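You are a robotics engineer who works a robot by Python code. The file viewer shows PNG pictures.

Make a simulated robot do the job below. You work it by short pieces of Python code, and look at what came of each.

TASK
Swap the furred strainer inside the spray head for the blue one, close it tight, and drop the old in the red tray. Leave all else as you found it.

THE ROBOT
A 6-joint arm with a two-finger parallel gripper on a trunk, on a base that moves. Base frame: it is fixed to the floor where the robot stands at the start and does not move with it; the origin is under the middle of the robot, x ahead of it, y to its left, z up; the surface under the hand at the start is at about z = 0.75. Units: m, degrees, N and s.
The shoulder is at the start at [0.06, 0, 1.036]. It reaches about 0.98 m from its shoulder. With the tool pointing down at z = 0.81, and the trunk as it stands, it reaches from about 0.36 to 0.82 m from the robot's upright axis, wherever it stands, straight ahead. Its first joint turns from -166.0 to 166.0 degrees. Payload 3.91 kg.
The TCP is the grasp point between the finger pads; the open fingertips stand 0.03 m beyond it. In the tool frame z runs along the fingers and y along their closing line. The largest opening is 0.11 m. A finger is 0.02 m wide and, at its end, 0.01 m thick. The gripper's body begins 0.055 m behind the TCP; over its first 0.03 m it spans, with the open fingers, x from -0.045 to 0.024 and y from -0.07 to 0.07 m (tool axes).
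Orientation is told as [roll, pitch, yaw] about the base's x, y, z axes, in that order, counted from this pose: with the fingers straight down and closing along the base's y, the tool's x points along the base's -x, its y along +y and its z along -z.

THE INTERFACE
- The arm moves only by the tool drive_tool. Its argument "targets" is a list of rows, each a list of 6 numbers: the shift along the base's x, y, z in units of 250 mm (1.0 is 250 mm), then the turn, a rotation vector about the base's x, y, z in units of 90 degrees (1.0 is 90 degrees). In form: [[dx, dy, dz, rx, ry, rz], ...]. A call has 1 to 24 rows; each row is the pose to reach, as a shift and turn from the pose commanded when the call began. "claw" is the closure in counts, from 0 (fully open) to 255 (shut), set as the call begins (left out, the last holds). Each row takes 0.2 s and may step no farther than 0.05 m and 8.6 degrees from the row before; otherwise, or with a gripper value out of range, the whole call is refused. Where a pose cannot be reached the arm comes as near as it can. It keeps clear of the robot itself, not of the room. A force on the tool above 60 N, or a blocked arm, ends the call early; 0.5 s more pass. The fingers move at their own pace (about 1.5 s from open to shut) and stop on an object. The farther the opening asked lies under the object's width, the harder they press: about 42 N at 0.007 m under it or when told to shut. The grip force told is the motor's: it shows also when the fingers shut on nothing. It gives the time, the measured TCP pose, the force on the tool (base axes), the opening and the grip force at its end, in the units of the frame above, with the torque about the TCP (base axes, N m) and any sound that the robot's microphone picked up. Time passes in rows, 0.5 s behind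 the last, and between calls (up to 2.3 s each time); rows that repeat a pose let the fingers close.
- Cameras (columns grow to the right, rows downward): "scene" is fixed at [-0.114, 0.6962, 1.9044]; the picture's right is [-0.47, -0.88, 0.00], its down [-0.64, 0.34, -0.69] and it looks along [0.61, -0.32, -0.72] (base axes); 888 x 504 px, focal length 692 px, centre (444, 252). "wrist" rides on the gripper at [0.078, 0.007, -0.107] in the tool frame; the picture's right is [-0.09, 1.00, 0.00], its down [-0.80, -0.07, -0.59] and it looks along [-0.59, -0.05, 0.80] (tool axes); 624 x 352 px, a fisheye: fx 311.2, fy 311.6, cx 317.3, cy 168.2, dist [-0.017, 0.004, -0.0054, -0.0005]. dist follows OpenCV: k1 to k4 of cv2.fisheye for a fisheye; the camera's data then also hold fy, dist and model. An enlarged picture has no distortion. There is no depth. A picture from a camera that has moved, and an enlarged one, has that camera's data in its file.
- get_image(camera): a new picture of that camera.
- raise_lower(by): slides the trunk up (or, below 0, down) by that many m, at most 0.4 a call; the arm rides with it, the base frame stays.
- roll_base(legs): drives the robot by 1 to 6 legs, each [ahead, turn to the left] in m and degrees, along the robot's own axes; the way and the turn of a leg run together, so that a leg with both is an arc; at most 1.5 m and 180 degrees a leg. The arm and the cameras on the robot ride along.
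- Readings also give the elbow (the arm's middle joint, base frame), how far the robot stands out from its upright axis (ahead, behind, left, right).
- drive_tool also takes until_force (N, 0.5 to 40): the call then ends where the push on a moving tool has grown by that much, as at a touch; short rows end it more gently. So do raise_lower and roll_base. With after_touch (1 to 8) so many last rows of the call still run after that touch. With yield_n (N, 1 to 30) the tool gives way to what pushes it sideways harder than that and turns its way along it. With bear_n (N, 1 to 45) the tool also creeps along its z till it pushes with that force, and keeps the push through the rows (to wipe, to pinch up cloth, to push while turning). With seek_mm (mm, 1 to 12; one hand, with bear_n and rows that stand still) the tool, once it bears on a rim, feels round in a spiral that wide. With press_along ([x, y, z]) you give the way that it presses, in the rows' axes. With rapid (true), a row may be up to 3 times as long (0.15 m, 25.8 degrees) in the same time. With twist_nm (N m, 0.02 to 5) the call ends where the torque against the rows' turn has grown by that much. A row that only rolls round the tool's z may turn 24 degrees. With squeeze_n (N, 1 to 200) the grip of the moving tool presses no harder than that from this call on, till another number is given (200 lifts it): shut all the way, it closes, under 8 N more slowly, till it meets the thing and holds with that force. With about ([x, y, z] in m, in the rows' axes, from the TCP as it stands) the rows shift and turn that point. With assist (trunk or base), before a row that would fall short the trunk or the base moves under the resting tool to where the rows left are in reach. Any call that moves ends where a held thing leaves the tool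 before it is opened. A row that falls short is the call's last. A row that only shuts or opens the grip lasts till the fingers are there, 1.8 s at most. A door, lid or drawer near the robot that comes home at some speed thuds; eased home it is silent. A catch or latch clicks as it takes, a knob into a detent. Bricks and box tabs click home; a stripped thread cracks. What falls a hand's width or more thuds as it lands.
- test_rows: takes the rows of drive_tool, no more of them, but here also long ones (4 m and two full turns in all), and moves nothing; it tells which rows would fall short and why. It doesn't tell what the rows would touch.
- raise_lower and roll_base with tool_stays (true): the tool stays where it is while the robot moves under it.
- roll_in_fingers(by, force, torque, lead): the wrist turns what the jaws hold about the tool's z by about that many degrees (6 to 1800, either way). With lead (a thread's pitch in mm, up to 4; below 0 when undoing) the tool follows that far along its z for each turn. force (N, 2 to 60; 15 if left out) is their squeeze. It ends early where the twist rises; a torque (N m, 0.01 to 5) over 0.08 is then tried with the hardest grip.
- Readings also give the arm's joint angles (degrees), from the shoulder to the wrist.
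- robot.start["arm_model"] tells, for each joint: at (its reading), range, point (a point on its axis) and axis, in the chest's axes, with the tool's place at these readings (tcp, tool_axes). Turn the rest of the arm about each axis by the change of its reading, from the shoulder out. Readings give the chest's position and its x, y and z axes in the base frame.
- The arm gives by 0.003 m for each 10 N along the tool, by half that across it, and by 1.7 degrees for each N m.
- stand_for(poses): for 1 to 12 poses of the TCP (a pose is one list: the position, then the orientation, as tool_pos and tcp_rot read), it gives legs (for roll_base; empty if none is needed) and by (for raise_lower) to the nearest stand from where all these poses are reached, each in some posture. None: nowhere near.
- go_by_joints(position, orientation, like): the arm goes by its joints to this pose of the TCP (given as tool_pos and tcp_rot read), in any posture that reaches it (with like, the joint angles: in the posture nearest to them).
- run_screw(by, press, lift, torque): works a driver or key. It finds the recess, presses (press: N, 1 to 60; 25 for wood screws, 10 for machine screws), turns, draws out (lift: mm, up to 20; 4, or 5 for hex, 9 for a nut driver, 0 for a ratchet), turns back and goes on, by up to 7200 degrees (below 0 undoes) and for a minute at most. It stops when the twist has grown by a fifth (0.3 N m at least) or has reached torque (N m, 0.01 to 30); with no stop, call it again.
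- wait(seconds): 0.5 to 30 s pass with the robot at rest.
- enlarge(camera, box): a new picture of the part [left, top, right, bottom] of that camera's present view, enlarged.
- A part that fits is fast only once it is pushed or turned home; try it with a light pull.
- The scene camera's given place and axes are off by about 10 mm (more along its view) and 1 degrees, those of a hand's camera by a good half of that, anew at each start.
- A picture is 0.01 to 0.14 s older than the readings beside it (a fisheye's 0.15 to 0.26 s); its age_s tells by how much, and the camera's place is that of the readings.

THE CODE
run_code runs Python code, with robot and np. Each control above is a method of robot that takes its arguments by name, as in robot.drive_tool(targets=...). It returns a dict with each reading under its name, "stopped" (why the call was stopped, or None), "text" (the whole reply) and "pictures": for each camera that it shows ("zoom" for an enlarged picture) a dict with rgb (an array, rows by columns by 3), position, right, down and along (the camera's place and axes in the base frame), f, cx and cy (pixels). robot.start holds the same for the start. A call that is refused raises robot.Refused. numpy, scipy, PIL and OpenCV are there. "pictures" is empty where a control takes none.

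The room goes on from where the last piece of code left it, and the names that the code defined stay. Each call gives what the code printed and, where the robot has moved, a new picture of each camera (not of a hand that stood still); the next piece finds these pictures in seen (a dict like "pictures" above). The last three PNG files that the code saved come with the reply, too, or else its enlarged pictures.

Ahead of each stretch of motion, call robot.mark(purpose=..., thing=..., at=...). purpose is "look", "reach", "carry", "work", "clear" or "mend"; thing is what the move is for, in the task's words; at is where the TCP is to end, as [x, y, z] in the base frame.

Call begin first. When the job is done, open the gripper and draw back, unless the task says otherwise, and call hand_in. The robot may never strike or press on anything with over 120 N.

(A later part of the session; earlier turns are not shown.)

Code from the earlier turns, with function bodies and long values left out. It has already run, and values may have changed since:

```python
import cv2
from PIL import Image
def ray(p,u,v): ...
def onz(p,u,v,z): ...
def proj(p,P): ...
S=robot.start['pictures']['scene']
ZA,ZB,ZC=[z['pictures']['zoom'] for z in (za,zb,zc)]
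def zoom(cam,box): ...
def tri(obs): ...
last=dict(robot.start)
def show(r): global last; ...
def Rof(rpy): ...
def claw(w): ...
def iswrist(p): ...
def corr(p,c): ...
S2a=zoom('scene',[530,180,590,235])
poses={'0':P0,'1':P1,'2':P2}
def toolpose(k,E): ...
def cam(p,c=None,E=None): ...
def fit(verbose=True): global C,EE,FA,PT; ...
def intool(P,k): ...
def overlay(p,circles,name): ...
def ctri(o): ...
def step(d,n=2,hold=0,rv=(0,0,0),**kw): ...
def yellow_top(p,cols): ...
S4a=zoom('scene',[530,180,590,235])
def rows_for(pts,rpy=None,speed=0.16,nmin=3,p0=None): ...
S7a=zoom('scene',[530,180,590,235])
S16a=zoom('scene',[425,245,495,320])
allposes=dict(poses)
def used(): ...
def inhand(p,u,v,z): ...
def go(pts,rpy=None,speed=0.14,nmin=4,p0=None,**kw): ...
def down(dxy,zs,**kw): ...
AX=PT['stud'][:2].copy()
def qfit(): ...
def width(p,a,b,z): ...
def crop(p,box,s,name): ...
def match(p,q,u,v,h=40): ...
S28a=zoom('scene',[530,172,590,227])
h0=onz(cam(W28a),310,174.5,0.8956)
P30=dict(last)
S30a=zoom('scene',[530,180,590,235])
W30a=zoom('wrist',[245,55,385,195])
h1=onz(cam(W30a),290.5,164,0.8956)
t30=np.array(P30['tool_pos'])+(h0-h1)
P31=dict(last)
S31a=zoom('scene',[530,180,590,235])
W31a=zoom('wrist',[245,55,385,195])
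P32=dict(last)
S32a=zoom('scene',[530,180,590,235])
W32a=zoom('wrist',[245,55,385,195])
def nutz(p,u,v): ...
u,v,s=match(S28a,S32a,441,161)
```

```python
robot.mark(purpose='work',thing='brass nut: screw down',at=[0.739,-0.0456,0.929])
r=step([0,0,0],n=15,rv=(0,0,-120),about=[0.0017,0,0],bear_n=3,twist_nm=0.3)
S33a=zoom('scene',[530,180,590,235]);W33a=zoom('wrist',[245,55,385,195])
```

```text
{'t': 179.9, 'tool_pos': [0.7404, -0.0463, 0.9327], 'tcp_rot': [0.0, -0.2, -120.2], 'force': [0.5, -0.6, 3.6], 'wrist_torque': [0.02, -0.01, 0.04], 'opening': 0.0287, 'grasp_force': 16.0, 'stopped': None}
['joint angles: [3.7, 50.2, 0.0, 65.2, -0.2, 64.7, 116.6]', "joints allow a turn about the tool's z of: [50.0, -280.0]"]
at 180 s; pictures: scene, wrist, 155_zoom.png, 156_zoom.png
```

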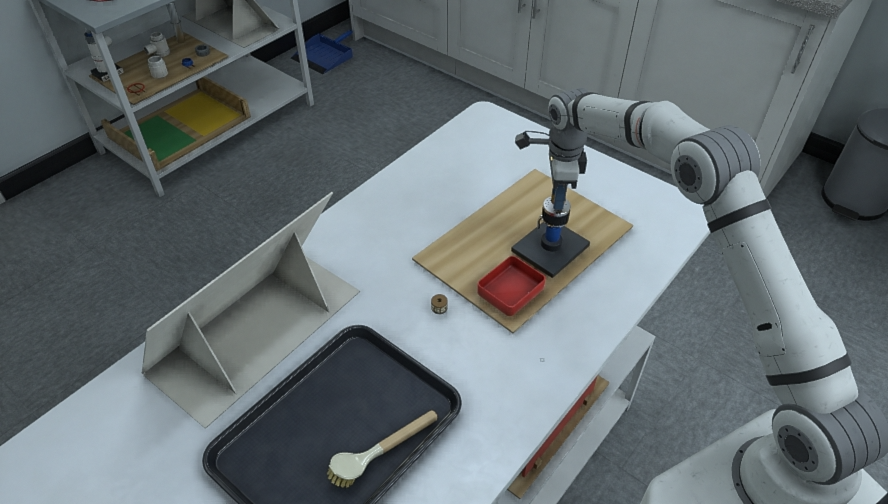

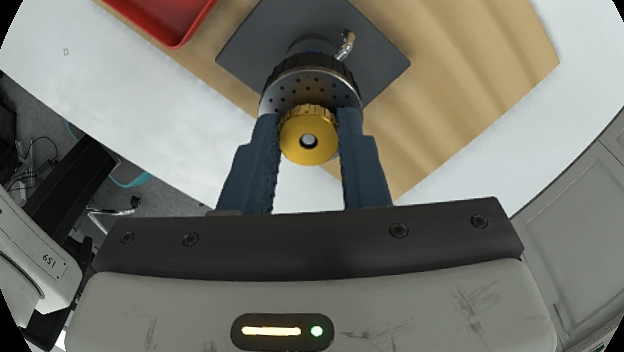

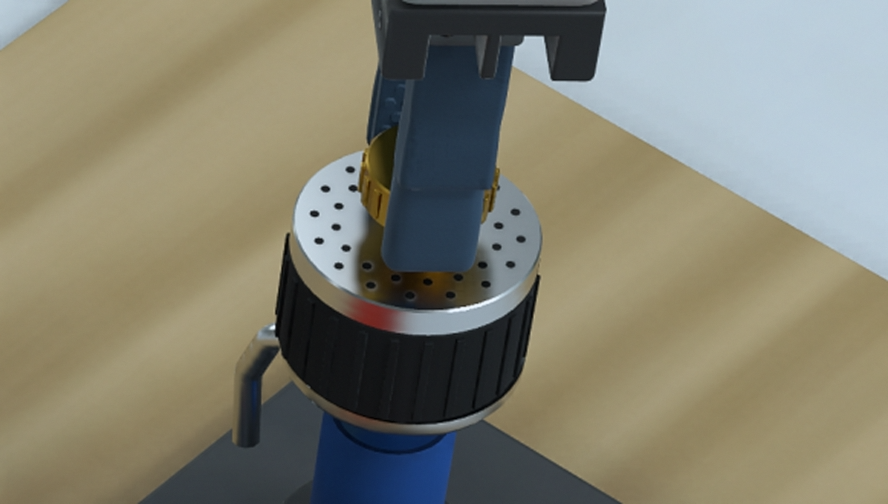

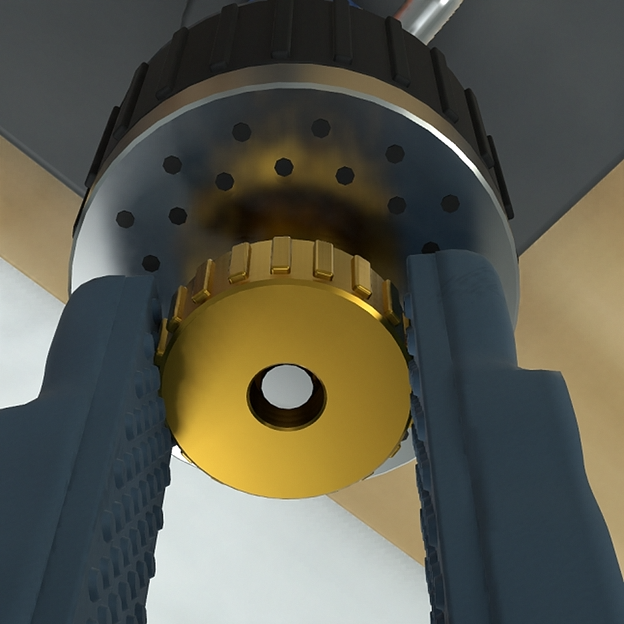

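```python
sh=[-0.00085/.25,-0.0014/.25,0.001/.25]
rows=[[0,0,0,0,0,0]]+[sh+[0,0,a/90] for a in (7,27,50,73,95,112,120)]
r=show(robot.drive_tool(targets=rows,claw=claw(0.041)))
P34=dict(last);poses['34']=P34
S34a=zoom('scene',[530,180,590,235]);W34a=zoom('wrist',[245,55,385,195])
for p in (S34a,W34a): p['pose']='34'
```

```text
{'t': 182.2, 'tool_pos': [0.7397, -0.0449, 0.9351], 'tcp_rot': [0.0, 0.1, 0.3], 'force': [-0.1, -0.8, 0.1], 'wrist_torque': [0.0, 0.03, -0.01], 'opening': 0.0408, 'grasp_force': 0.0, 'stopped': None}
['joint angles: [3.9, 50.0, 0.0, 65.6, 0.1, 64.5, -4.0]', "joints allow a turn about the tool's z of: [170.0, -160.0]"]
at 182 s; pictures: scene, wrist, 159_zoom.png, 160_zoom.png
```

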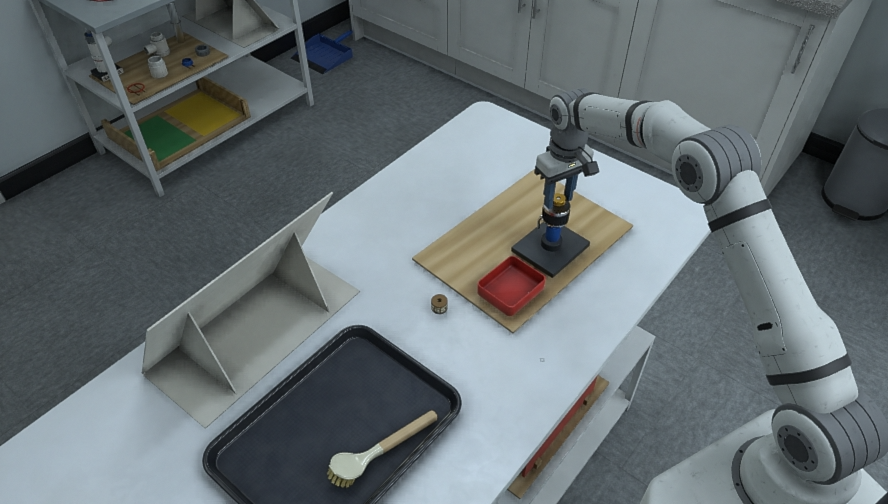

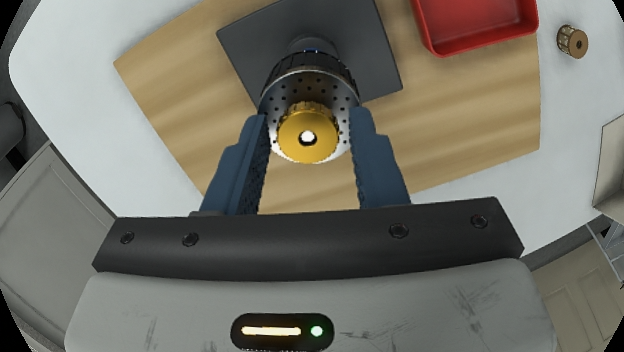

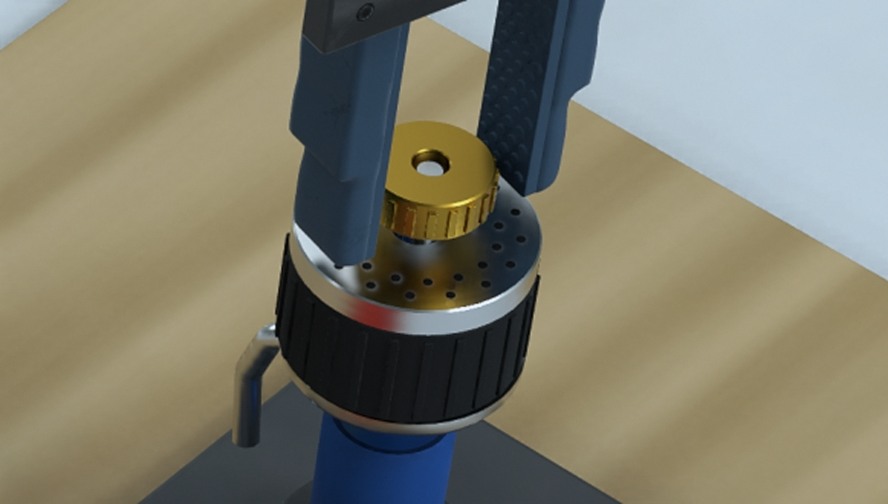

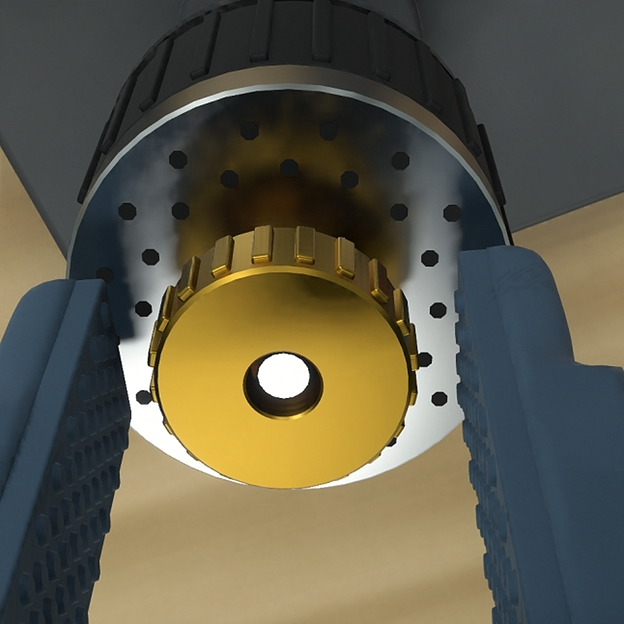

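```python
robot.mark(purpose='work',thing='brass nut: screw down tight',at=[0.739,-0.0456,0.930])
r=show(robot.roll_in_fingers(by=1800,force=20,torque=0.8,lead=1.25))
P35=dict(last);poses['35']=P35
S35a=zoom('scene',[530,180,590,235]);W35a=zoom('wrist',[245,55,385,195])
for p in (S35a,W35a): p['pose']='35'
```

```text
{'t': 243.4, 'tool_pos': [0.7389, -0.0457, 0.9301], 'tcp_rot': [-0.2, 0.0, -95.2], 'force': [-0.2, 0.5, 0.1], 'wrist_torque': [-0.01, -0.05, 0.0], 'opening': 0.0448, 'grasp_force': 0.0, 'stopped': 'it turns too hard, or the strokes slip, at about 0.58 N m'}
['mean force: [-0.76, -0.03, 0.32]', 'joint angles: [3.9, 50.4, 0.0, 65.5, 0.0, 64.3, 91.2]', 'fingers rolled: 1340.0', 'strokes: 10', 'stopped: it turns too hard, or the strokes slip, at about 0.58 N m']
at 243 s; pictures: scene, wrist, 163_zoom.png, 164_zoom.png
```

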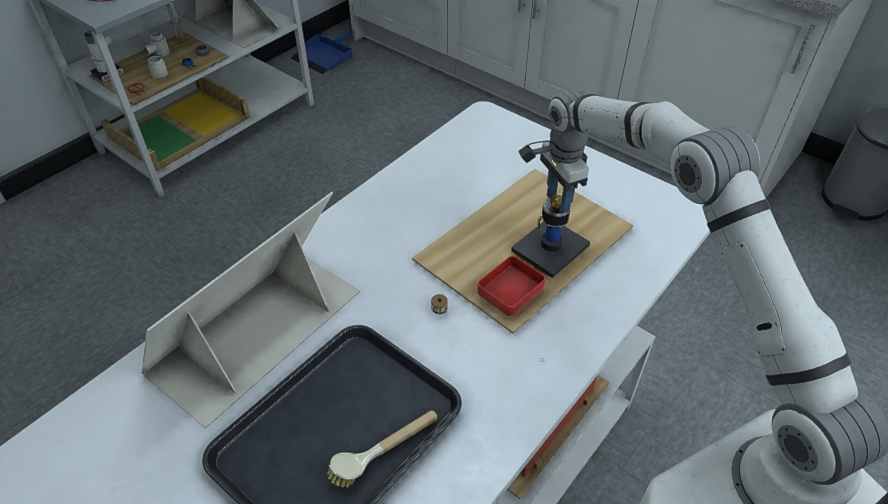

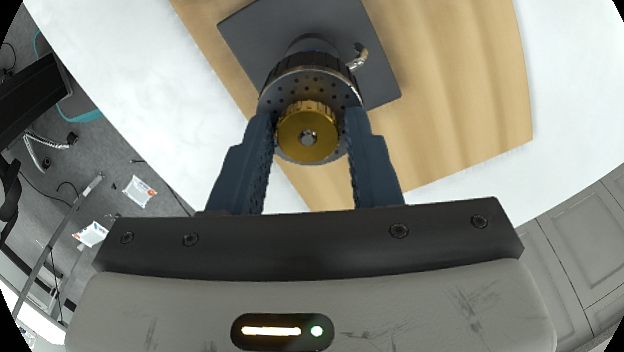

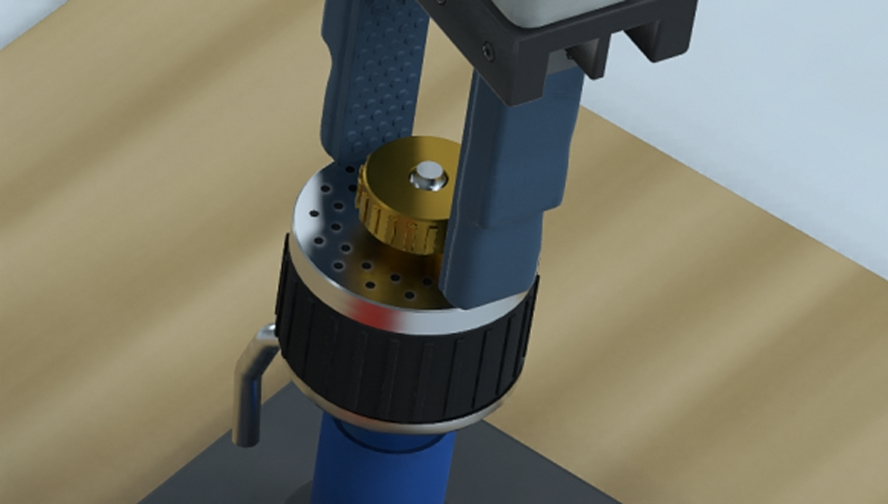

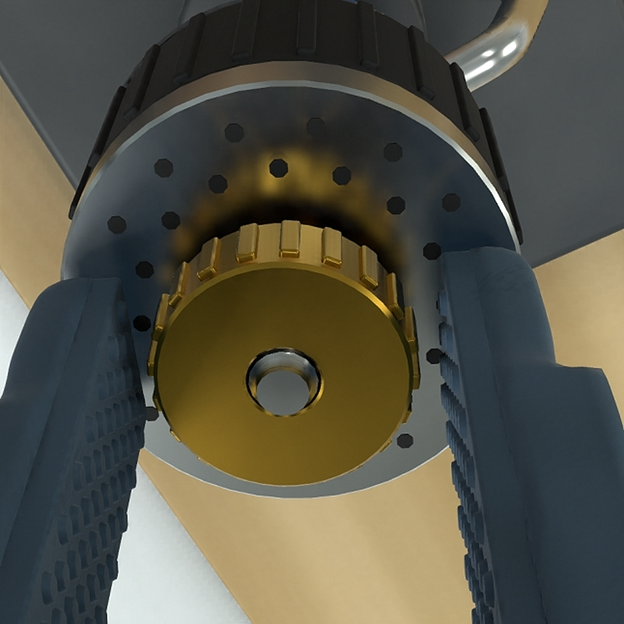

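```python
def side(ps,box,s,name):
    ims=[Image.fromarray(p['rgb']).crop(box) for p in ps]
    Image.fromarray(np.hstack([np.array(i.resize((i.width*s,i.height*s),Image.BICUBIC)) for i in ims])).save(name)
side([S2a,S35a],(390,120,455,270),6,'a.png')
for p in (S2a,S35a):
    print(np.round(p['rgb'][130:144,425:435,:].mean(1).T))
    print(np.round(p['rgb'][213:226,420:430,0].mean(1).T))
```

```text
[[160. 160. 161. 162. 165. 164. 155. 144. 139. 142. 142. 143. 143. 143.]
 [149. 150. 151. 152. 155. 150. 138. 124. 117. 119. 120. 120. 120. 120.]
 [115. 116. 118. 119. 120. 110.  88.  63.  47.  45.  45.  46.  46.  46.]]
[144. 144. 144. 145. 145. 136. 115.  94.  88.  93.  96.  99. 101.]
[[161. 161. 162. 163. 168. 161. 142. 135. 137. 138. 138. 138. 138. 138.]
 [150. 150. 151. 152. 156. 147. 124. 114. 115. 116. 116. 115. 116. 116.]
 [116. 117. 118. 119. 120. 103.  68.  48.  44.  45.  45.  44.  45.  45.]]
[107. 107. 108. 109. 108.  96.  80.  73.  81.  93.  99. 100.  97.]
at 243 s; pictures: a.png
```

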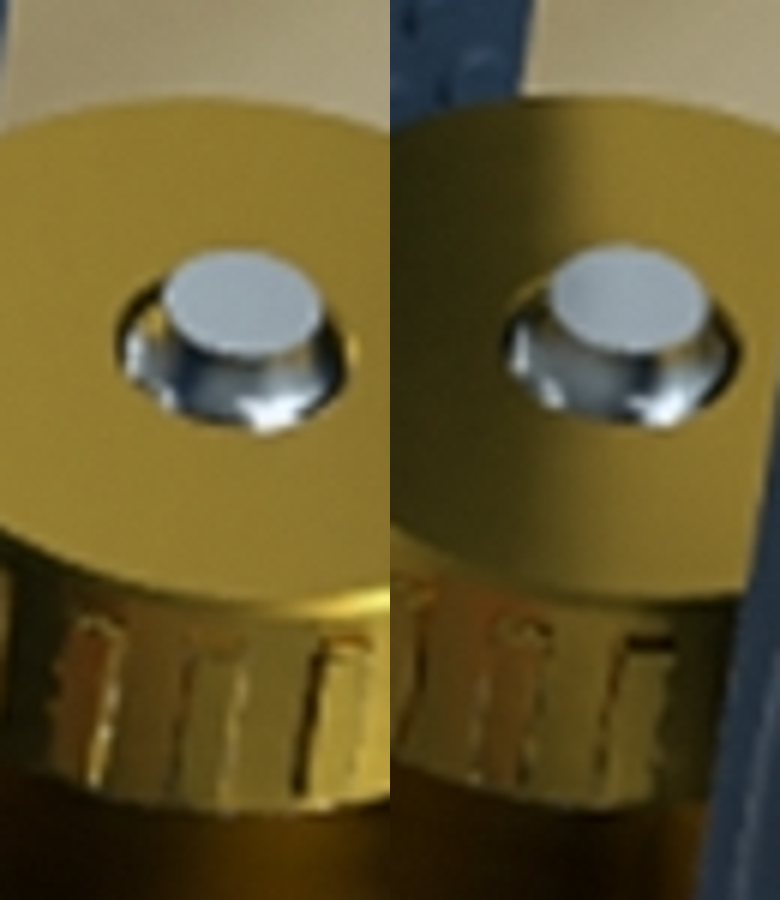

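```python
op=onz(cam(S16a),306,371,0.778);print(op)
op=np.array([0.7155,0.254])
robot.mark(purpose='clear',thing='brass nut',at=[0.739,-0.0457,0.955])
r=show(robot.drive_tool(targets=[[0,0,z/.25,0,0,0] for z in (0.004,0.014,0.026)],claw=claw(0.052)))
robot.mark(purpose='reach',thing='furred strainer',at=[*op,0.792])
r=go([[0.736,0.0,0.965],[0.722,0.18,0.92],[op[0],op[1]-0.004,0.855],[*op,0.815]],rpy=[0,0,0],speed=0.13)
P36=dict(last);poses['36']=P36
S36a=zoom('scene',[410,262,475,322]);W36a=zoom('wrist',[235,35,395,195])
for p in (S36a,W36a): p['pose']='36'
```

```text
[0.7156 0.2557 0.778 ]
{'t': 244.4, 'tool_pos': [0.7391, -0.0478, 0.9551], 'tcp_rot': [-0.2, 0.0, -95.2], 'force': [-0.1, 0.5, -0.7], 'wrist_torque': [-0.02, -0.01, 0.02], 'opening': 0.0529, 'grasp_force': 0.2, 'stopped': None}
['joint angles: [3.9, 48.8, 0.0, 64.4, 0.0, 67.0, 91.1]', "joints allow a turn about the tool's z of: [80.0, -260.0]"]
{'t': 249.0, 'tool_pos': [0.7154, 0.254, 0.8157], 'tcp_rot': [0.0, 0.0, 0.4], 'force': [0.0, -0.5, 0.0], 'wrist_torque': [-0.02, 0.02, 0.05], 'opening': 0.0529, 'grasp_force': 0.0, 'stopped': None}
['joint angles: [-21.2, 62.2, 0.0, 60.6, 0.0, 57.3, 20.8]', "joints allow a turn about the tool's z of: [150.0, -190.0]"]
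at 249 s; pictures: scene, wrist, 168_zoom.png, 169_zoom.png
```

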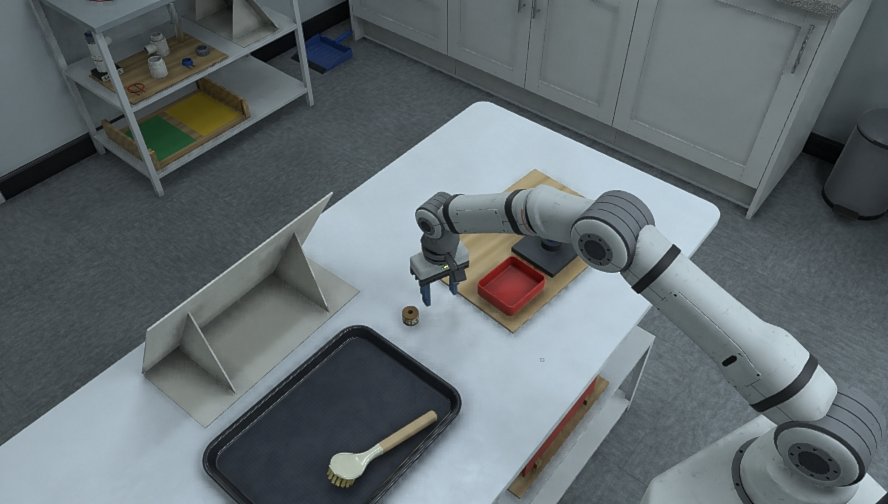

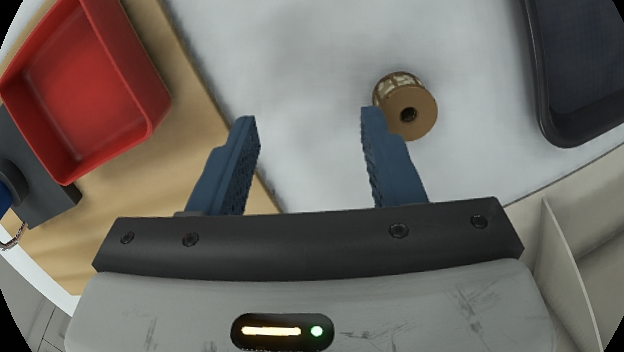

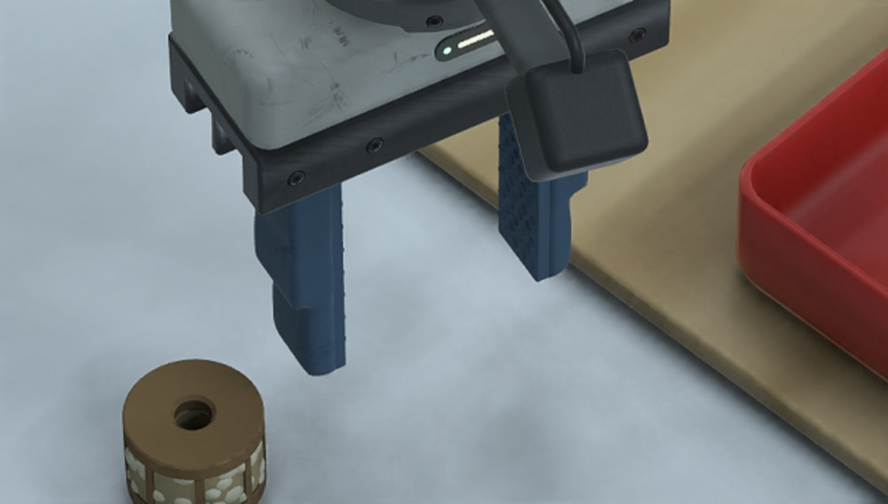

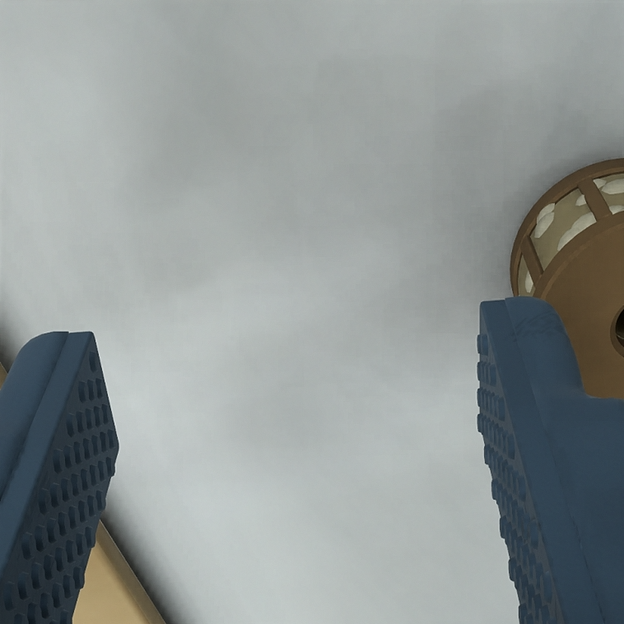

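```python
import os,glob
fs=sorted(glob.glob('*scene*.png'));print(fs[-5:])
ims=[np.array(Image.open(f).convert('RGB').crop((380,240,520,350)).resize((420,330),Image.BICUBIC)) for f in fs[-3:]]
Image.fromarray(np.hstack(ims)).save('a.png')
W36b=zoom('wrist',[350,55,460,165]);W36b['pose']='36'
S36b=zoom('scene',[385,290,445,340])
Image.fromarray(W36b['rgb']).save('b.png');Image.fromarray(S36b['rgb']).save('c.png')
print(onz(cam(S36a),194,412,0.778));print(last['text'])
```

```text
[]
Traceback (most recent call last):
  File "code51", line 4, in <module>
    Image.fromarray(np.hstack(ims)).save('a.png')
                    ~~~~~~~~~^^^^^
ValueError: need at least one array to concatenate
at 249 s; pictures: none, as the robot has not moved
```

```python
W36b=zoom('wrist',[350,55,460,165]);W36b['pose']='36'
S36b=zoom('scene',[385,290,445,340])
print(onz(cam(S36a),194,412,0.778));print(last['text'])
```

```text
[0.7169 0.3179 0.778 ]
t: 249.0
tool_pos: [0.7154, 0.254, 0.8157]
tcp_rot: [0.0, 0.0, 0.4]
force: [0.0, -0.5, 0.0]
wrist_torque: [-0.02, 0.02, 0.05]
opening: 0.0529
grasp_force: 0.0
joint angles: [-21.2, 62.2, 0.0, 60.6, 0.0, 57.3, 20.8]
elbow: [0.4038, 0.1349, 1.1883]
joints allow a turn about the tool's z of: [150.0, -190.0]
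trunk travel left (down, up): [-0.461, 0.149]
robot x, y, heading: [0.0004, 0.0011, -0.2]
stands out: [0.77, 0.26, 0.311, 0.263]
chest position: [0.0008, -0.0004, 1.0366]
chest axes: [[1.0, 0.0, -0.0003], [0.0, 1.0, 0.0], [0.0003, 0.0, 1.0]]
at 249 s; pictures: 171_zoom.png, 172_zoom.png
```

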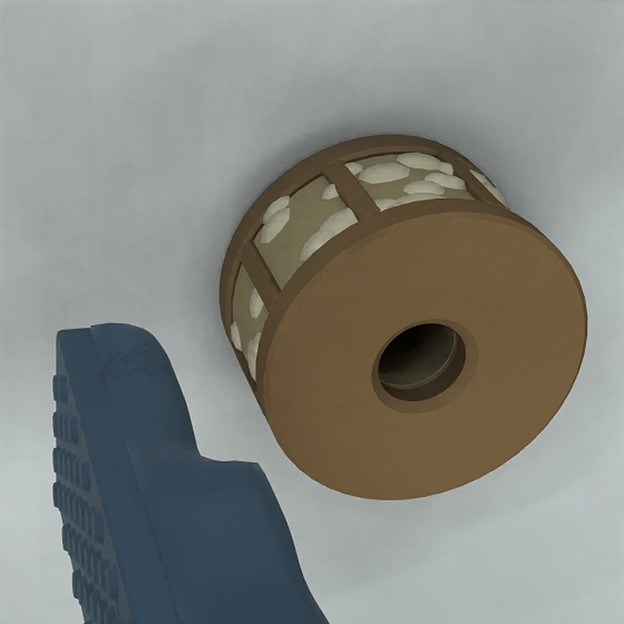

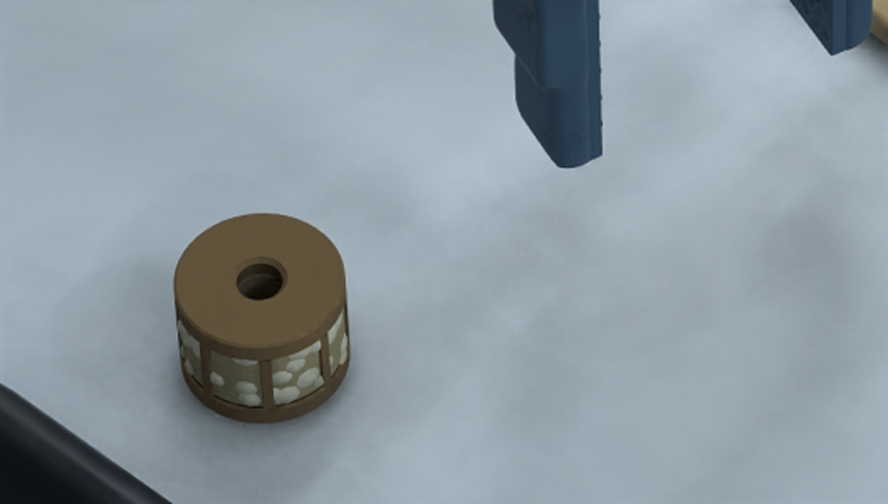

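```python
w=onz(cam(W36b),425,365,0.778);print(w,'black tray edge',onz(cam(S36b),90,440,0.77))
op=(w[:2]+np.array([0.7169,0.3170]))/2
robot.mark(purpose='reach',thing='furred strainer',at=[*op,0.792])
r=go([[0.716,0.268,0.826],[op[0],op[1]-0.012,0.826],[*op,0.813]],speed=0.06)
P37=dict(last);poses['37']=P37
W37a=zoom('wrist',[235,35,395,195]);W37a['pose']='37'
```

```text
[0.7167 0.3222 0.778 ] black tray edge [0.703 0.4   0.77 ]
{'t': 251.1, 'tool_pos': [0.7153, 0.3207, 0.8126], 'tcp_rot': [-0.1, 0.0, 0.4], 'force': [0.3, 0.3, 0.0], 'wrist_torque': [0.01, 0.0, 0.0], 'opening': 0.0529, 'grasp_force': 0.0, 'stopped': None}
['joint angles: [-26.1, 67.6, 0.0, 49.6, 0.0, 62.9, 25.8]', "joints allow a turn about the tool's z of: [140.0, -190.0]"]
at 251 s; pictures: scene, wrist, 174_zoom.png
```

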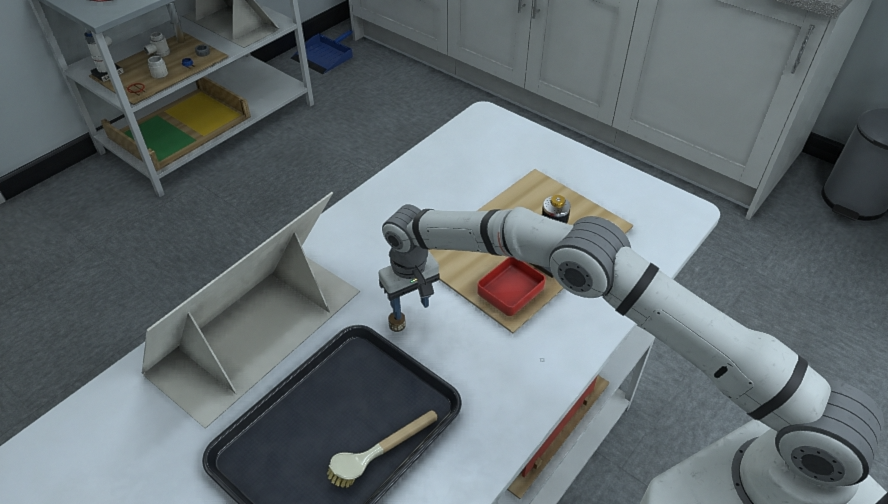

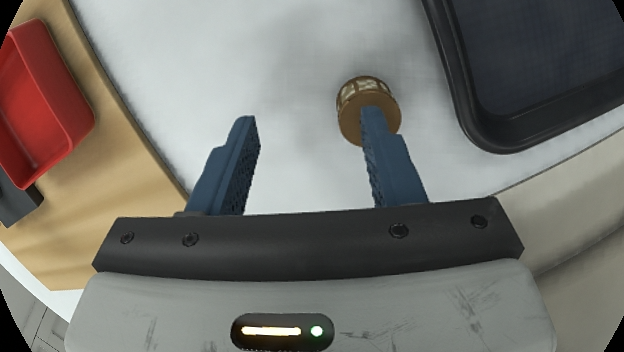

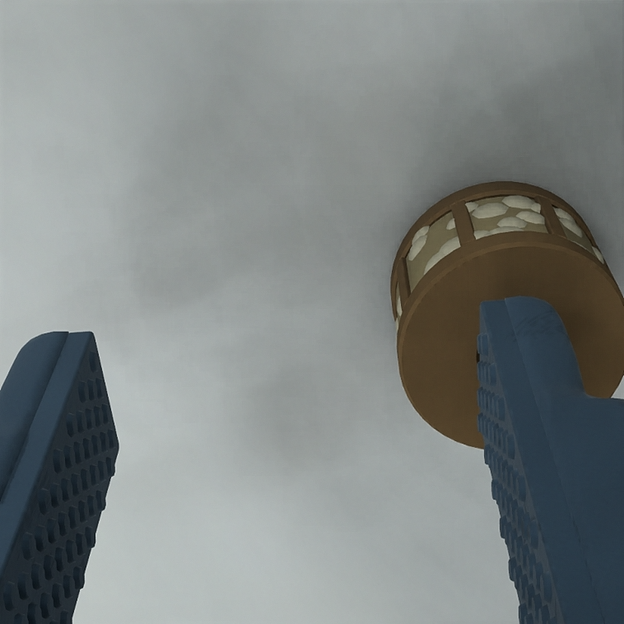

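```python
S37a=zoom('scene',[370,290,440,345])
r=show(robot.wait(seconds=2.0))
S38a=zoom('scene',[370,290,440,345]);W38a=zoom('wrist',[315,55,425,165]);W38a['pose']='37'
```

```text
{'t': 253.1, 'tool_pos': [0.7153, 0.3206, 0.8126], 'tcp_rot': [0.0, 0.0, 0.4], 'force': [0.0, 0.0, 0.1], 'wrist_torque': [-0.03, -0.01, 0.01], 'opening': 0.0529, 'grasp_force': 0.1, 'stopped': None}
['mean force: [-0.06, 0.02, -0.04]', 'joint angles: [-26.1, 67.6, 0.0, 49.7, 0.0, 62.8, 25.8]']
at 253 s; pictures: scene, wrist, 176_zoom.png, 178_zoom.png, 179_zoom.png
```

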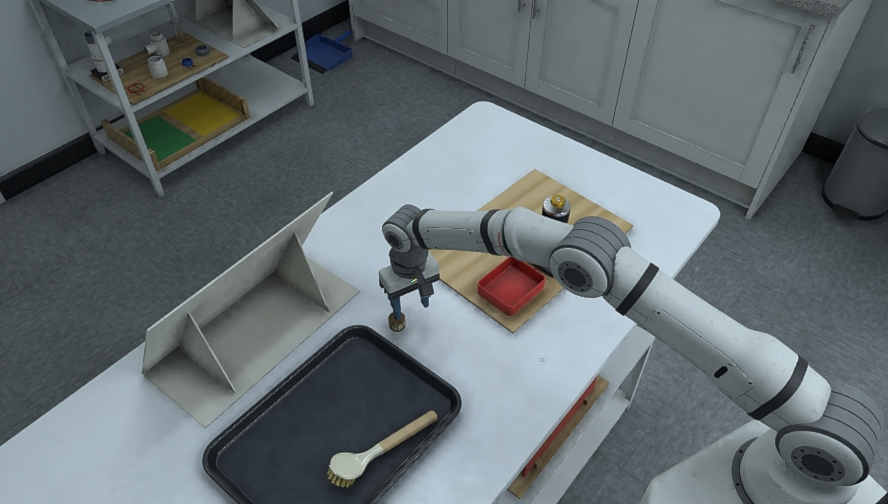

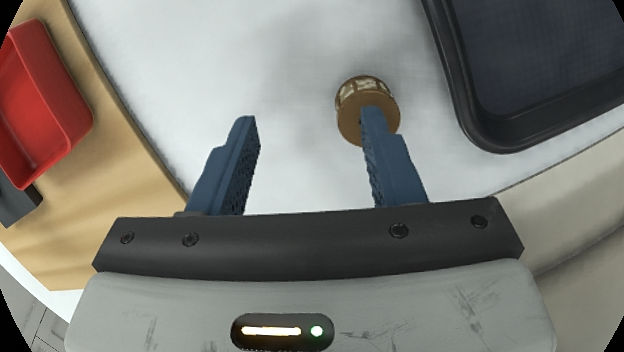

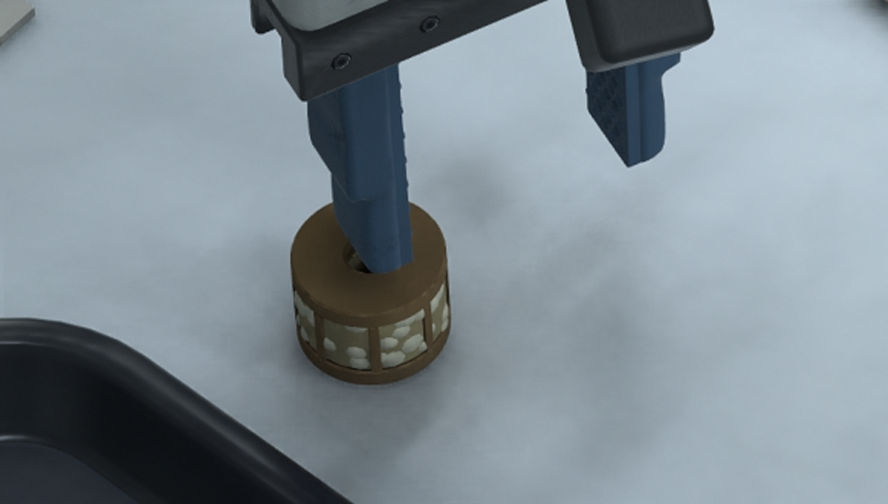

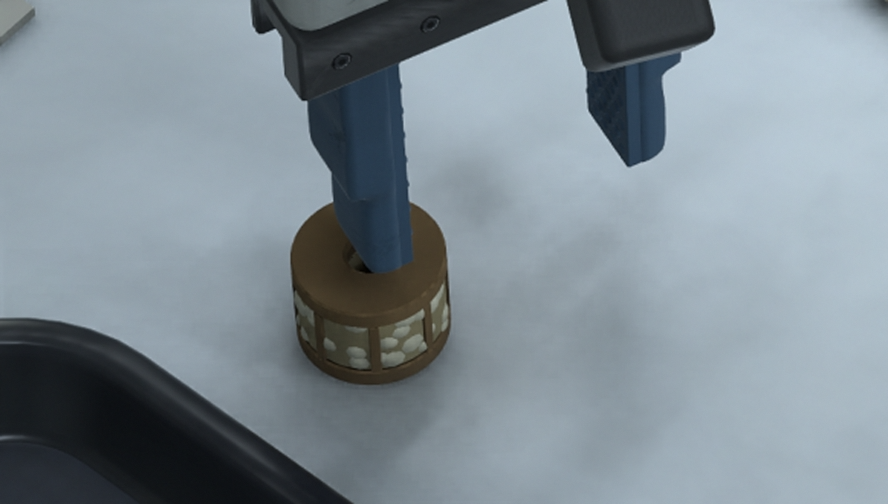

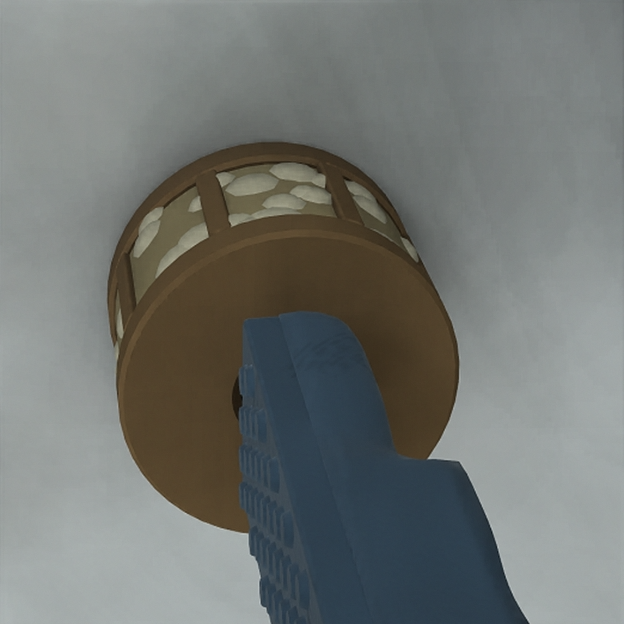

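```python
print(onz(cam(S38a),369,255,0.778),onz(cam(W38a),288,388,0.778))
Wf=dict(seen['wrist']);Wf['pose']='37'
for z in (0.77,0.785):
    print(z,[onz(cam(Wf),u,v,z)[:2] for u,v in [(421,0),(440,60),(457,120),(470,142),(497,154)]])
    print(z,[onz(cam(S38a),u,v,z)[:2] for u,v in [(350,502),(230,412),(130,342),(40,318)]])
p=np.array(last['tool_pos'])
print(robot.test_rows(targets=[list((np.array([0.716,0.353,0.792])-p)/.25)+[0,0,0]])['text'])
```

```text
[0.717  0.3546 0.778 ] [0.7158 0.3528 0.778 ]
0.77 [array([0.6531, 0.3808]), array([0.6852, 0.3925]), array([0.722 , 0.4075]), array([0.738 , 0.4195]), array([0.7484, 0.4432])]
0.77 [array([0.6636, 0.3859]), array([0.6983, 0.3983]), array([0.7266, 0.4095]), array([0.7424, 0.4242])]
0.785 [array([0.6517, 0.3759]), array([0.6806, 0.3865]), array([0.7139, 0.4001]), array([0.7283, 0.4109]), array([0.7377, 0.4323])]
0.785 [array([0.6534, 0.39  ]), array([0.6876, 0.4023]), array([0.7155, 0.4133]), array([0.7312, 0.4278])]
every row is in reach
at 253 s; pictures: scene, wrist
```

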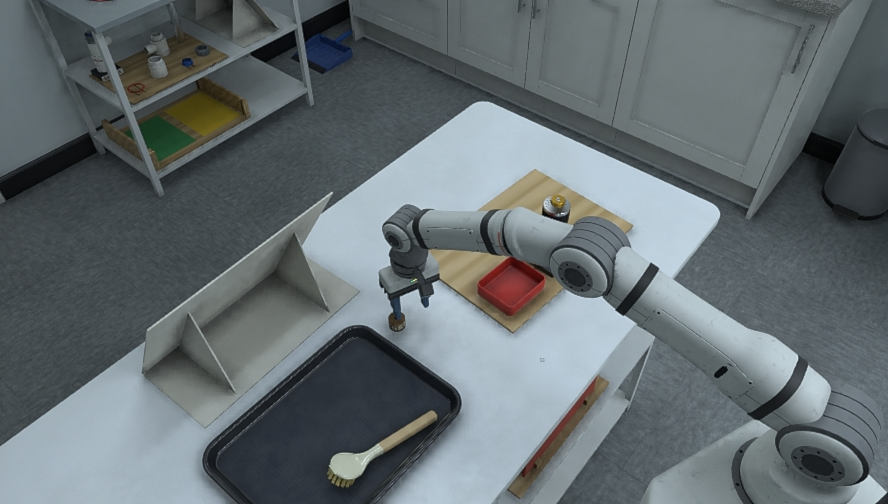

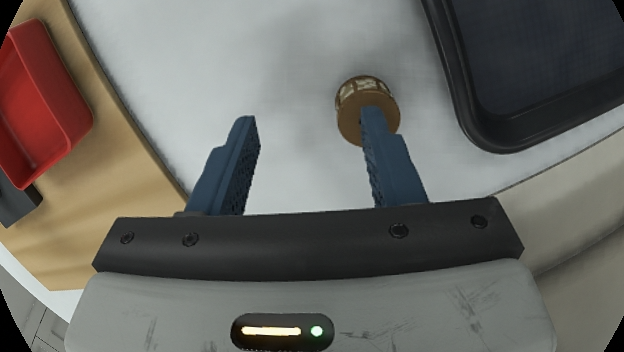

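```python
robot.mark(purpose='reach',thing='furred strainer',at=[0.716,0.353,0.793])
r=go([[0.7155,0.330,0.819],[0.716,0.347,0.819],[0.716,0.3528,0.814]],speed=0.04,claw=claw(0.048))
P39=dict(last);poses['39']=P39
W39a=zoom('wrist',[235,35,395,195]);W39a['pose']='39'
g=cv2.GaussianBlur(W39a['rgb'].astype(np.float32),(0,0),2)
m=((g[...,0]-g[...,2])>25).astype(np.uint8)
ys,xs=np.nonzero(m);print(len(xs),xs.min(),xs.max(),ys.min(),ys.max())
uc=(xs.min()+xs.max())/2
e=onz(cam(W39a),uc,ys.max(),0.778)-[0.0175,0,0];print(e)
d=e-np.array(last['tool_pos']);print(d)
if np.linalg.norm(d[:2])<0.0045:
    r=go([np.array(last['tool_pos'])+[d[0]*0.5,d[1]*0.5,0.793-last['tool_pos'][2]]],speed=0.03,until_force=5)
    if not r['stopped']: r=step([0,0,0],n=1,claw=255,squeeze_n=15)
```

```text
{'t': 254.5, 'tool_pos': [0.7167, 0.3529, 0.8138], 'tcp_rot': [-0.1, 0.0, 0.4], 'force': [0.1, 0.1, 0.2], 'wrist_torque': [0.02, 0.0, 0.0], 'opening': 0.0476, 'grasp_force': 0.1, 'stopped': None}
['joint angles: [-28.2, 71.1, 0.0, 42.1, 0.0, 66.9, 27.9]', "joints allow a turn about the tool's z of: [140.0, -200.0]"]
40481 203 429 187 448
[0.7154 0.3551 0.778 ]
[-0.0013  0.0022 -0.0358]
{'t': 256.0, 'tool_pos': [0.7169, 0.3539, 0.7927], 'tcp_rot': [-0.1, 0.0, 0.4], 'force': [0.0, 0.1, 0.0], 'wrist_torque': [0.0, -0.01, -0.01], 'opening': 0.0476, 'grasp_force': 0.1, 'stopped': None}
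['joint angles: [-28.3, 73.2, 0.0, 41.1, 0.0, 65.8, 28.0]', "joints allow a turn about the tool's z of: [140.0, -200.0]"]
{'t': 257.9, 'tool_pos': [0.7166, 0.354, 0.7925], 'tcp_rot': [-0.1, 0.1, 0.4], 'force': [-0.3, -0.9, 0.0], 'wrist_torque': [-0.02, -0.01, -0.01], 'opening': 0.0321, 'grasp_force': 12.5, 'stopped': None}
['mean force: [0.01, 0.01, -0.11]', 'joint angles: [-28.3, 73.1, 0.0, 41.3, 0.0, 65.8, 27.9]', "joints allow a turn about the tool's z of: [140.0, -200.0]"]
at 258 s; pictures: scene, wrist, 184_zoom.png
```

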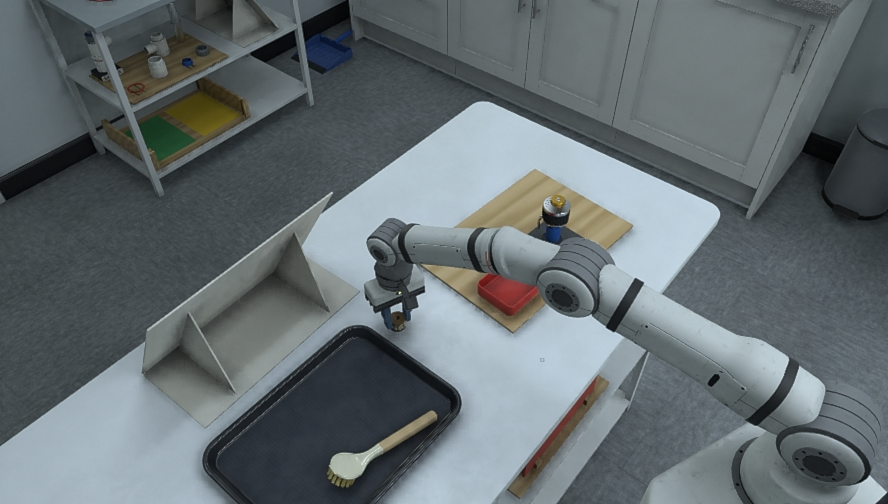

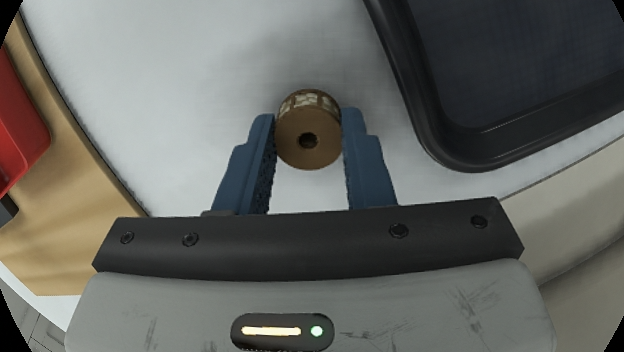

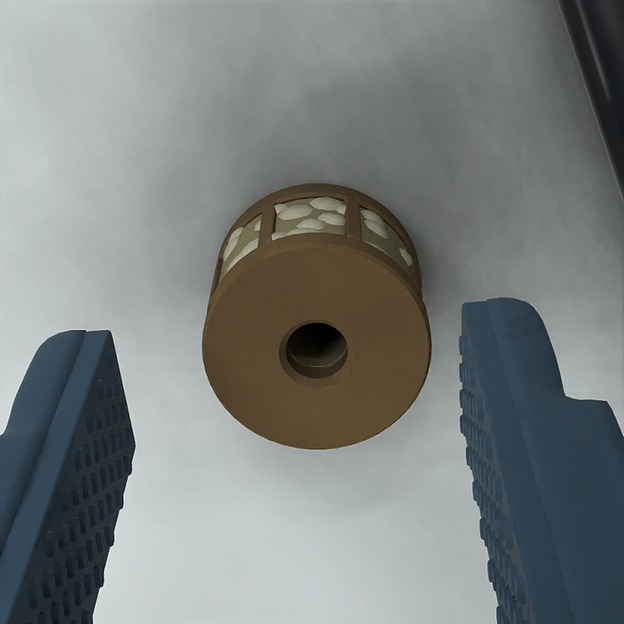

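```python
robot.mark(purpose='carry',thing='furred strainer: into the red tray',at=[0.682,0.10,0.808])
r=go([[0.714,0.345,0.835],[0.703,0.26,0.872],[0.687,0.135,0.865],[0.682,0.102,0.835],[0.682,0.10,0.808]],speed=0.12)
S40a=zoom('scene',[470,235,560,320])
```

```text
{'t': 261.1, 'tool_pos': [0.6812, 0.0997, 0.8084], 'tcp_rot': [-0.1, 0.1, 0.4], 'force': [0.6, -0.4, 0.8], 'wrist_torque': [0.02, 0.0, 0.01], 'opening': 0.0321, 'grasp_force': 12.3, 'stopped': None}
['joint angles: [-9.1, 52.8, 0.0, 82.0, -0.1, 45.4, 8.8]', "joints allow a turn about the tool's z of: [160.0, -180.0]"]
at 261 s; pictures: scene, wrist, 189_zoom.png
```

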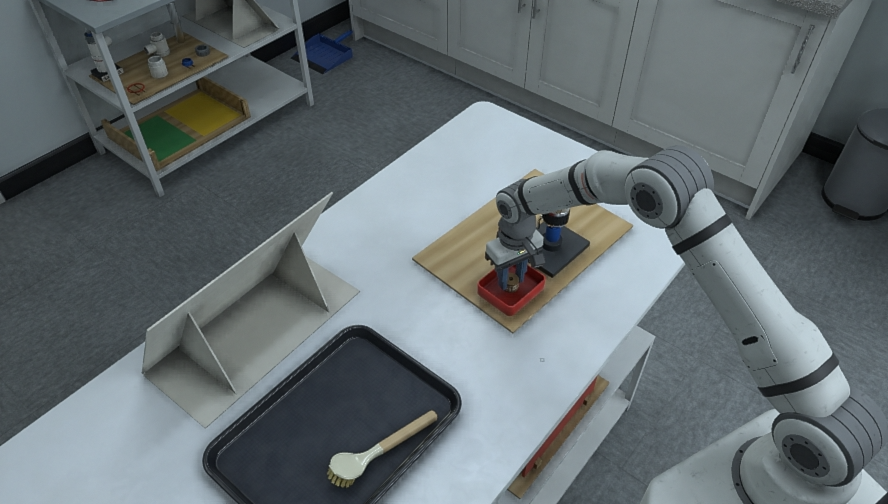

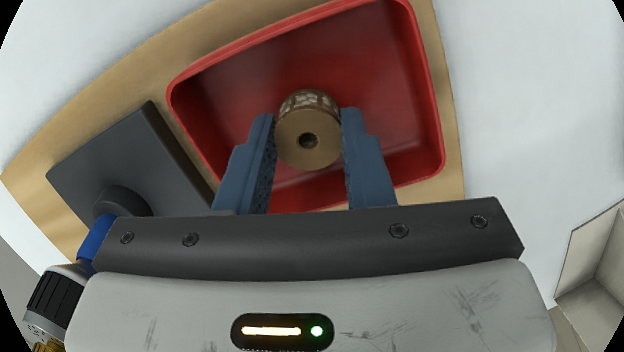

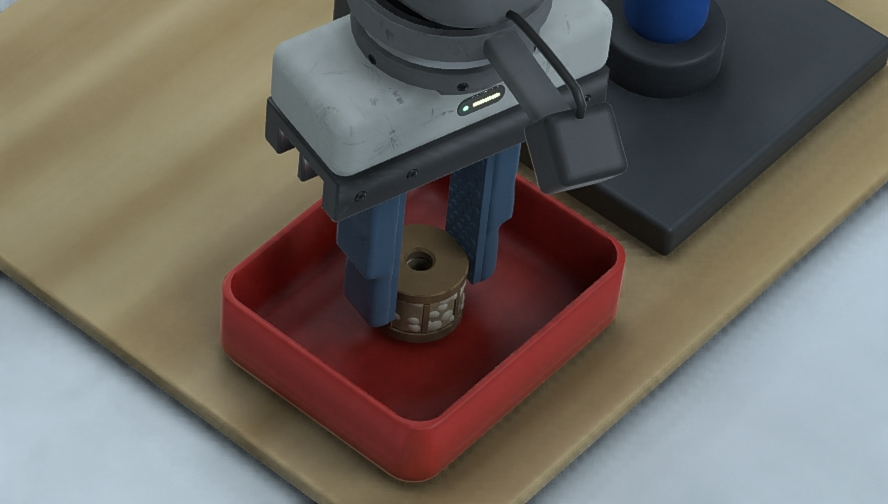

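```python
robot.mark(purpose='clear',thing='furred strainer in the red tray',at=[0.45,0.105,1.02])
r=show(robot.drive_tool(targets=[[0,0,z/.25,0,0,0] for z in (0,0.002,0.012,0.03,0.05)],claw=claw(0.055)))
r=go([[0.665,0.103,0.92],[0.57,0.105,0.995],[0.42,0.105,1.02]],speed=0.16,claw=0,squeeze_n=200)
F1=zoom('scene',[535,190,580,235]);F2=zoom('scene',[410,230,558,340])
side([ZA,F1],(200,30,640,470),1,'a.png');Image.fromarray(F2['rgb']).save('b.png')
now=robot.get_image(camera='scene')['pictures']['scene']['rgb']
Image.fromarray(np.clip(np.abs(now.astype(int)-S['rgb'].astype(int))*3,0,255).astype(np.uint8)).save('c.png')
```

```text
{'t': 263.0, 'tool_pos': [0.6808, 0.1021, 0.8588], 'tcp_rot': [-0.1, 0.1, 0.4], 'force': [-0.2, 0.0, 0.4], 'wrist_torque': [-0.01, -0.02, -0.01], 'opening': 0.0548, 'grasp_force': 0.1, 'stopped': None}
['joint angles: [-9.3, 48.3, 0.0, 82.0, -0.1, 49.9, 9.0]', "joints allow a turn about the tool's z of: [160.0, -180.0]"]
Traceback (most recent call last):
  File "code58", line 3, in <module>
    r=go([[0.665,0.103,0.92],[0.57,0.105,0.995],[0.42,0.105,1.02]],speed=0.16,claw=0,squeeze_n=200)
  File "code27", line 15, in go
    return show(robot.drive_tool(targets=rows,**kw))
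                ~~~~~~~~~~~~~~~~^^^^^^^^^^^^^^^^^^^
Refused: row 5 steps farther than a row can; nothing moved
at 263 s; pictures: scene, wrist
```

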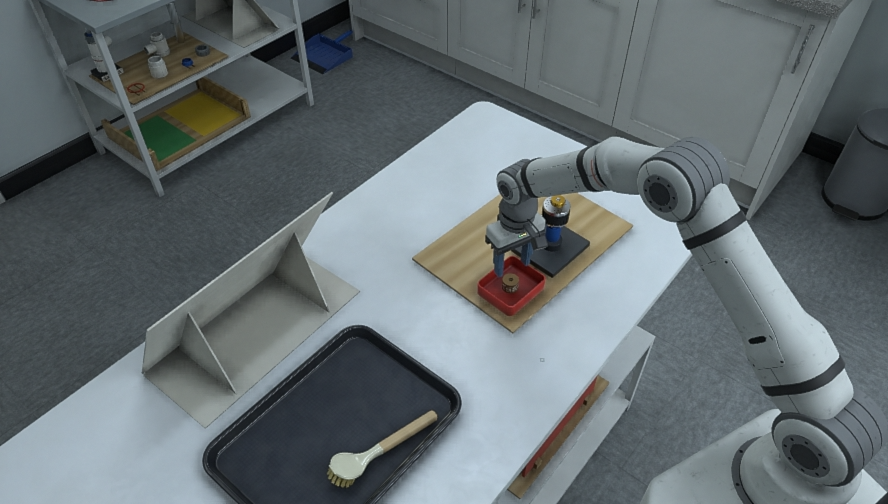

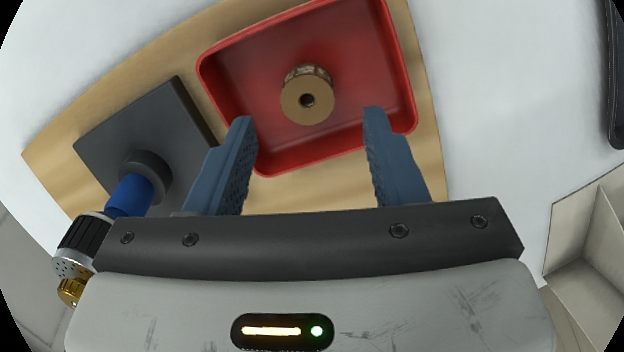

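```python
robot.mark(purpose='clear',thing='furred strainer in the red tray',at=[0.45,0.105,1.02])
Fs=zoom('wrist',[35,200,145,320])
r=go([[0.665,0.103,0.92],[0.57,0.105,0.995],[0.45,0.105,1.02]],speed=0.12,claw=0)
F1=zoom('scene',[535,190,580,235]);F2=zoom('scene',[410,230,558,340])
side([ZA,F1],(200,30,640,470),1,'a.png');Image.fromarray(np.hstack([F2['rgb'][:,350:800],Fs['rgb'][60:564]])).save('b.png')
now=robot.get_image(camera='scene')['pictures']['scene']['rgb']
Image.fromarray(np.clip(np.abs(now.astype(int)-S['rgb'].astype(int))*3,0,255).astype(np.uint8)).save('c.png')
```

```text
{'t': 265.9, 'tool_pos': [0.4512, 0.104, 1.02], 'tcp_rot': [0.1, -0.1, 0.4], 'force': [0.2, 0.0, -0.3], 'wrist_torque': [-0.02, -0.02, 0.0], 'opening': 0.11, 'grasp_force': 0.1, 'stopped': None}
['joint angles: [-14.8, 8.0, 0.0, 120.8, 0.1, 51.2, 14.3]', "joints allow a turn about the tool's z of: [150.0, -180.0]"]
at 266 s; pictures: scene, wrist, a.png, b.png, c.png
```

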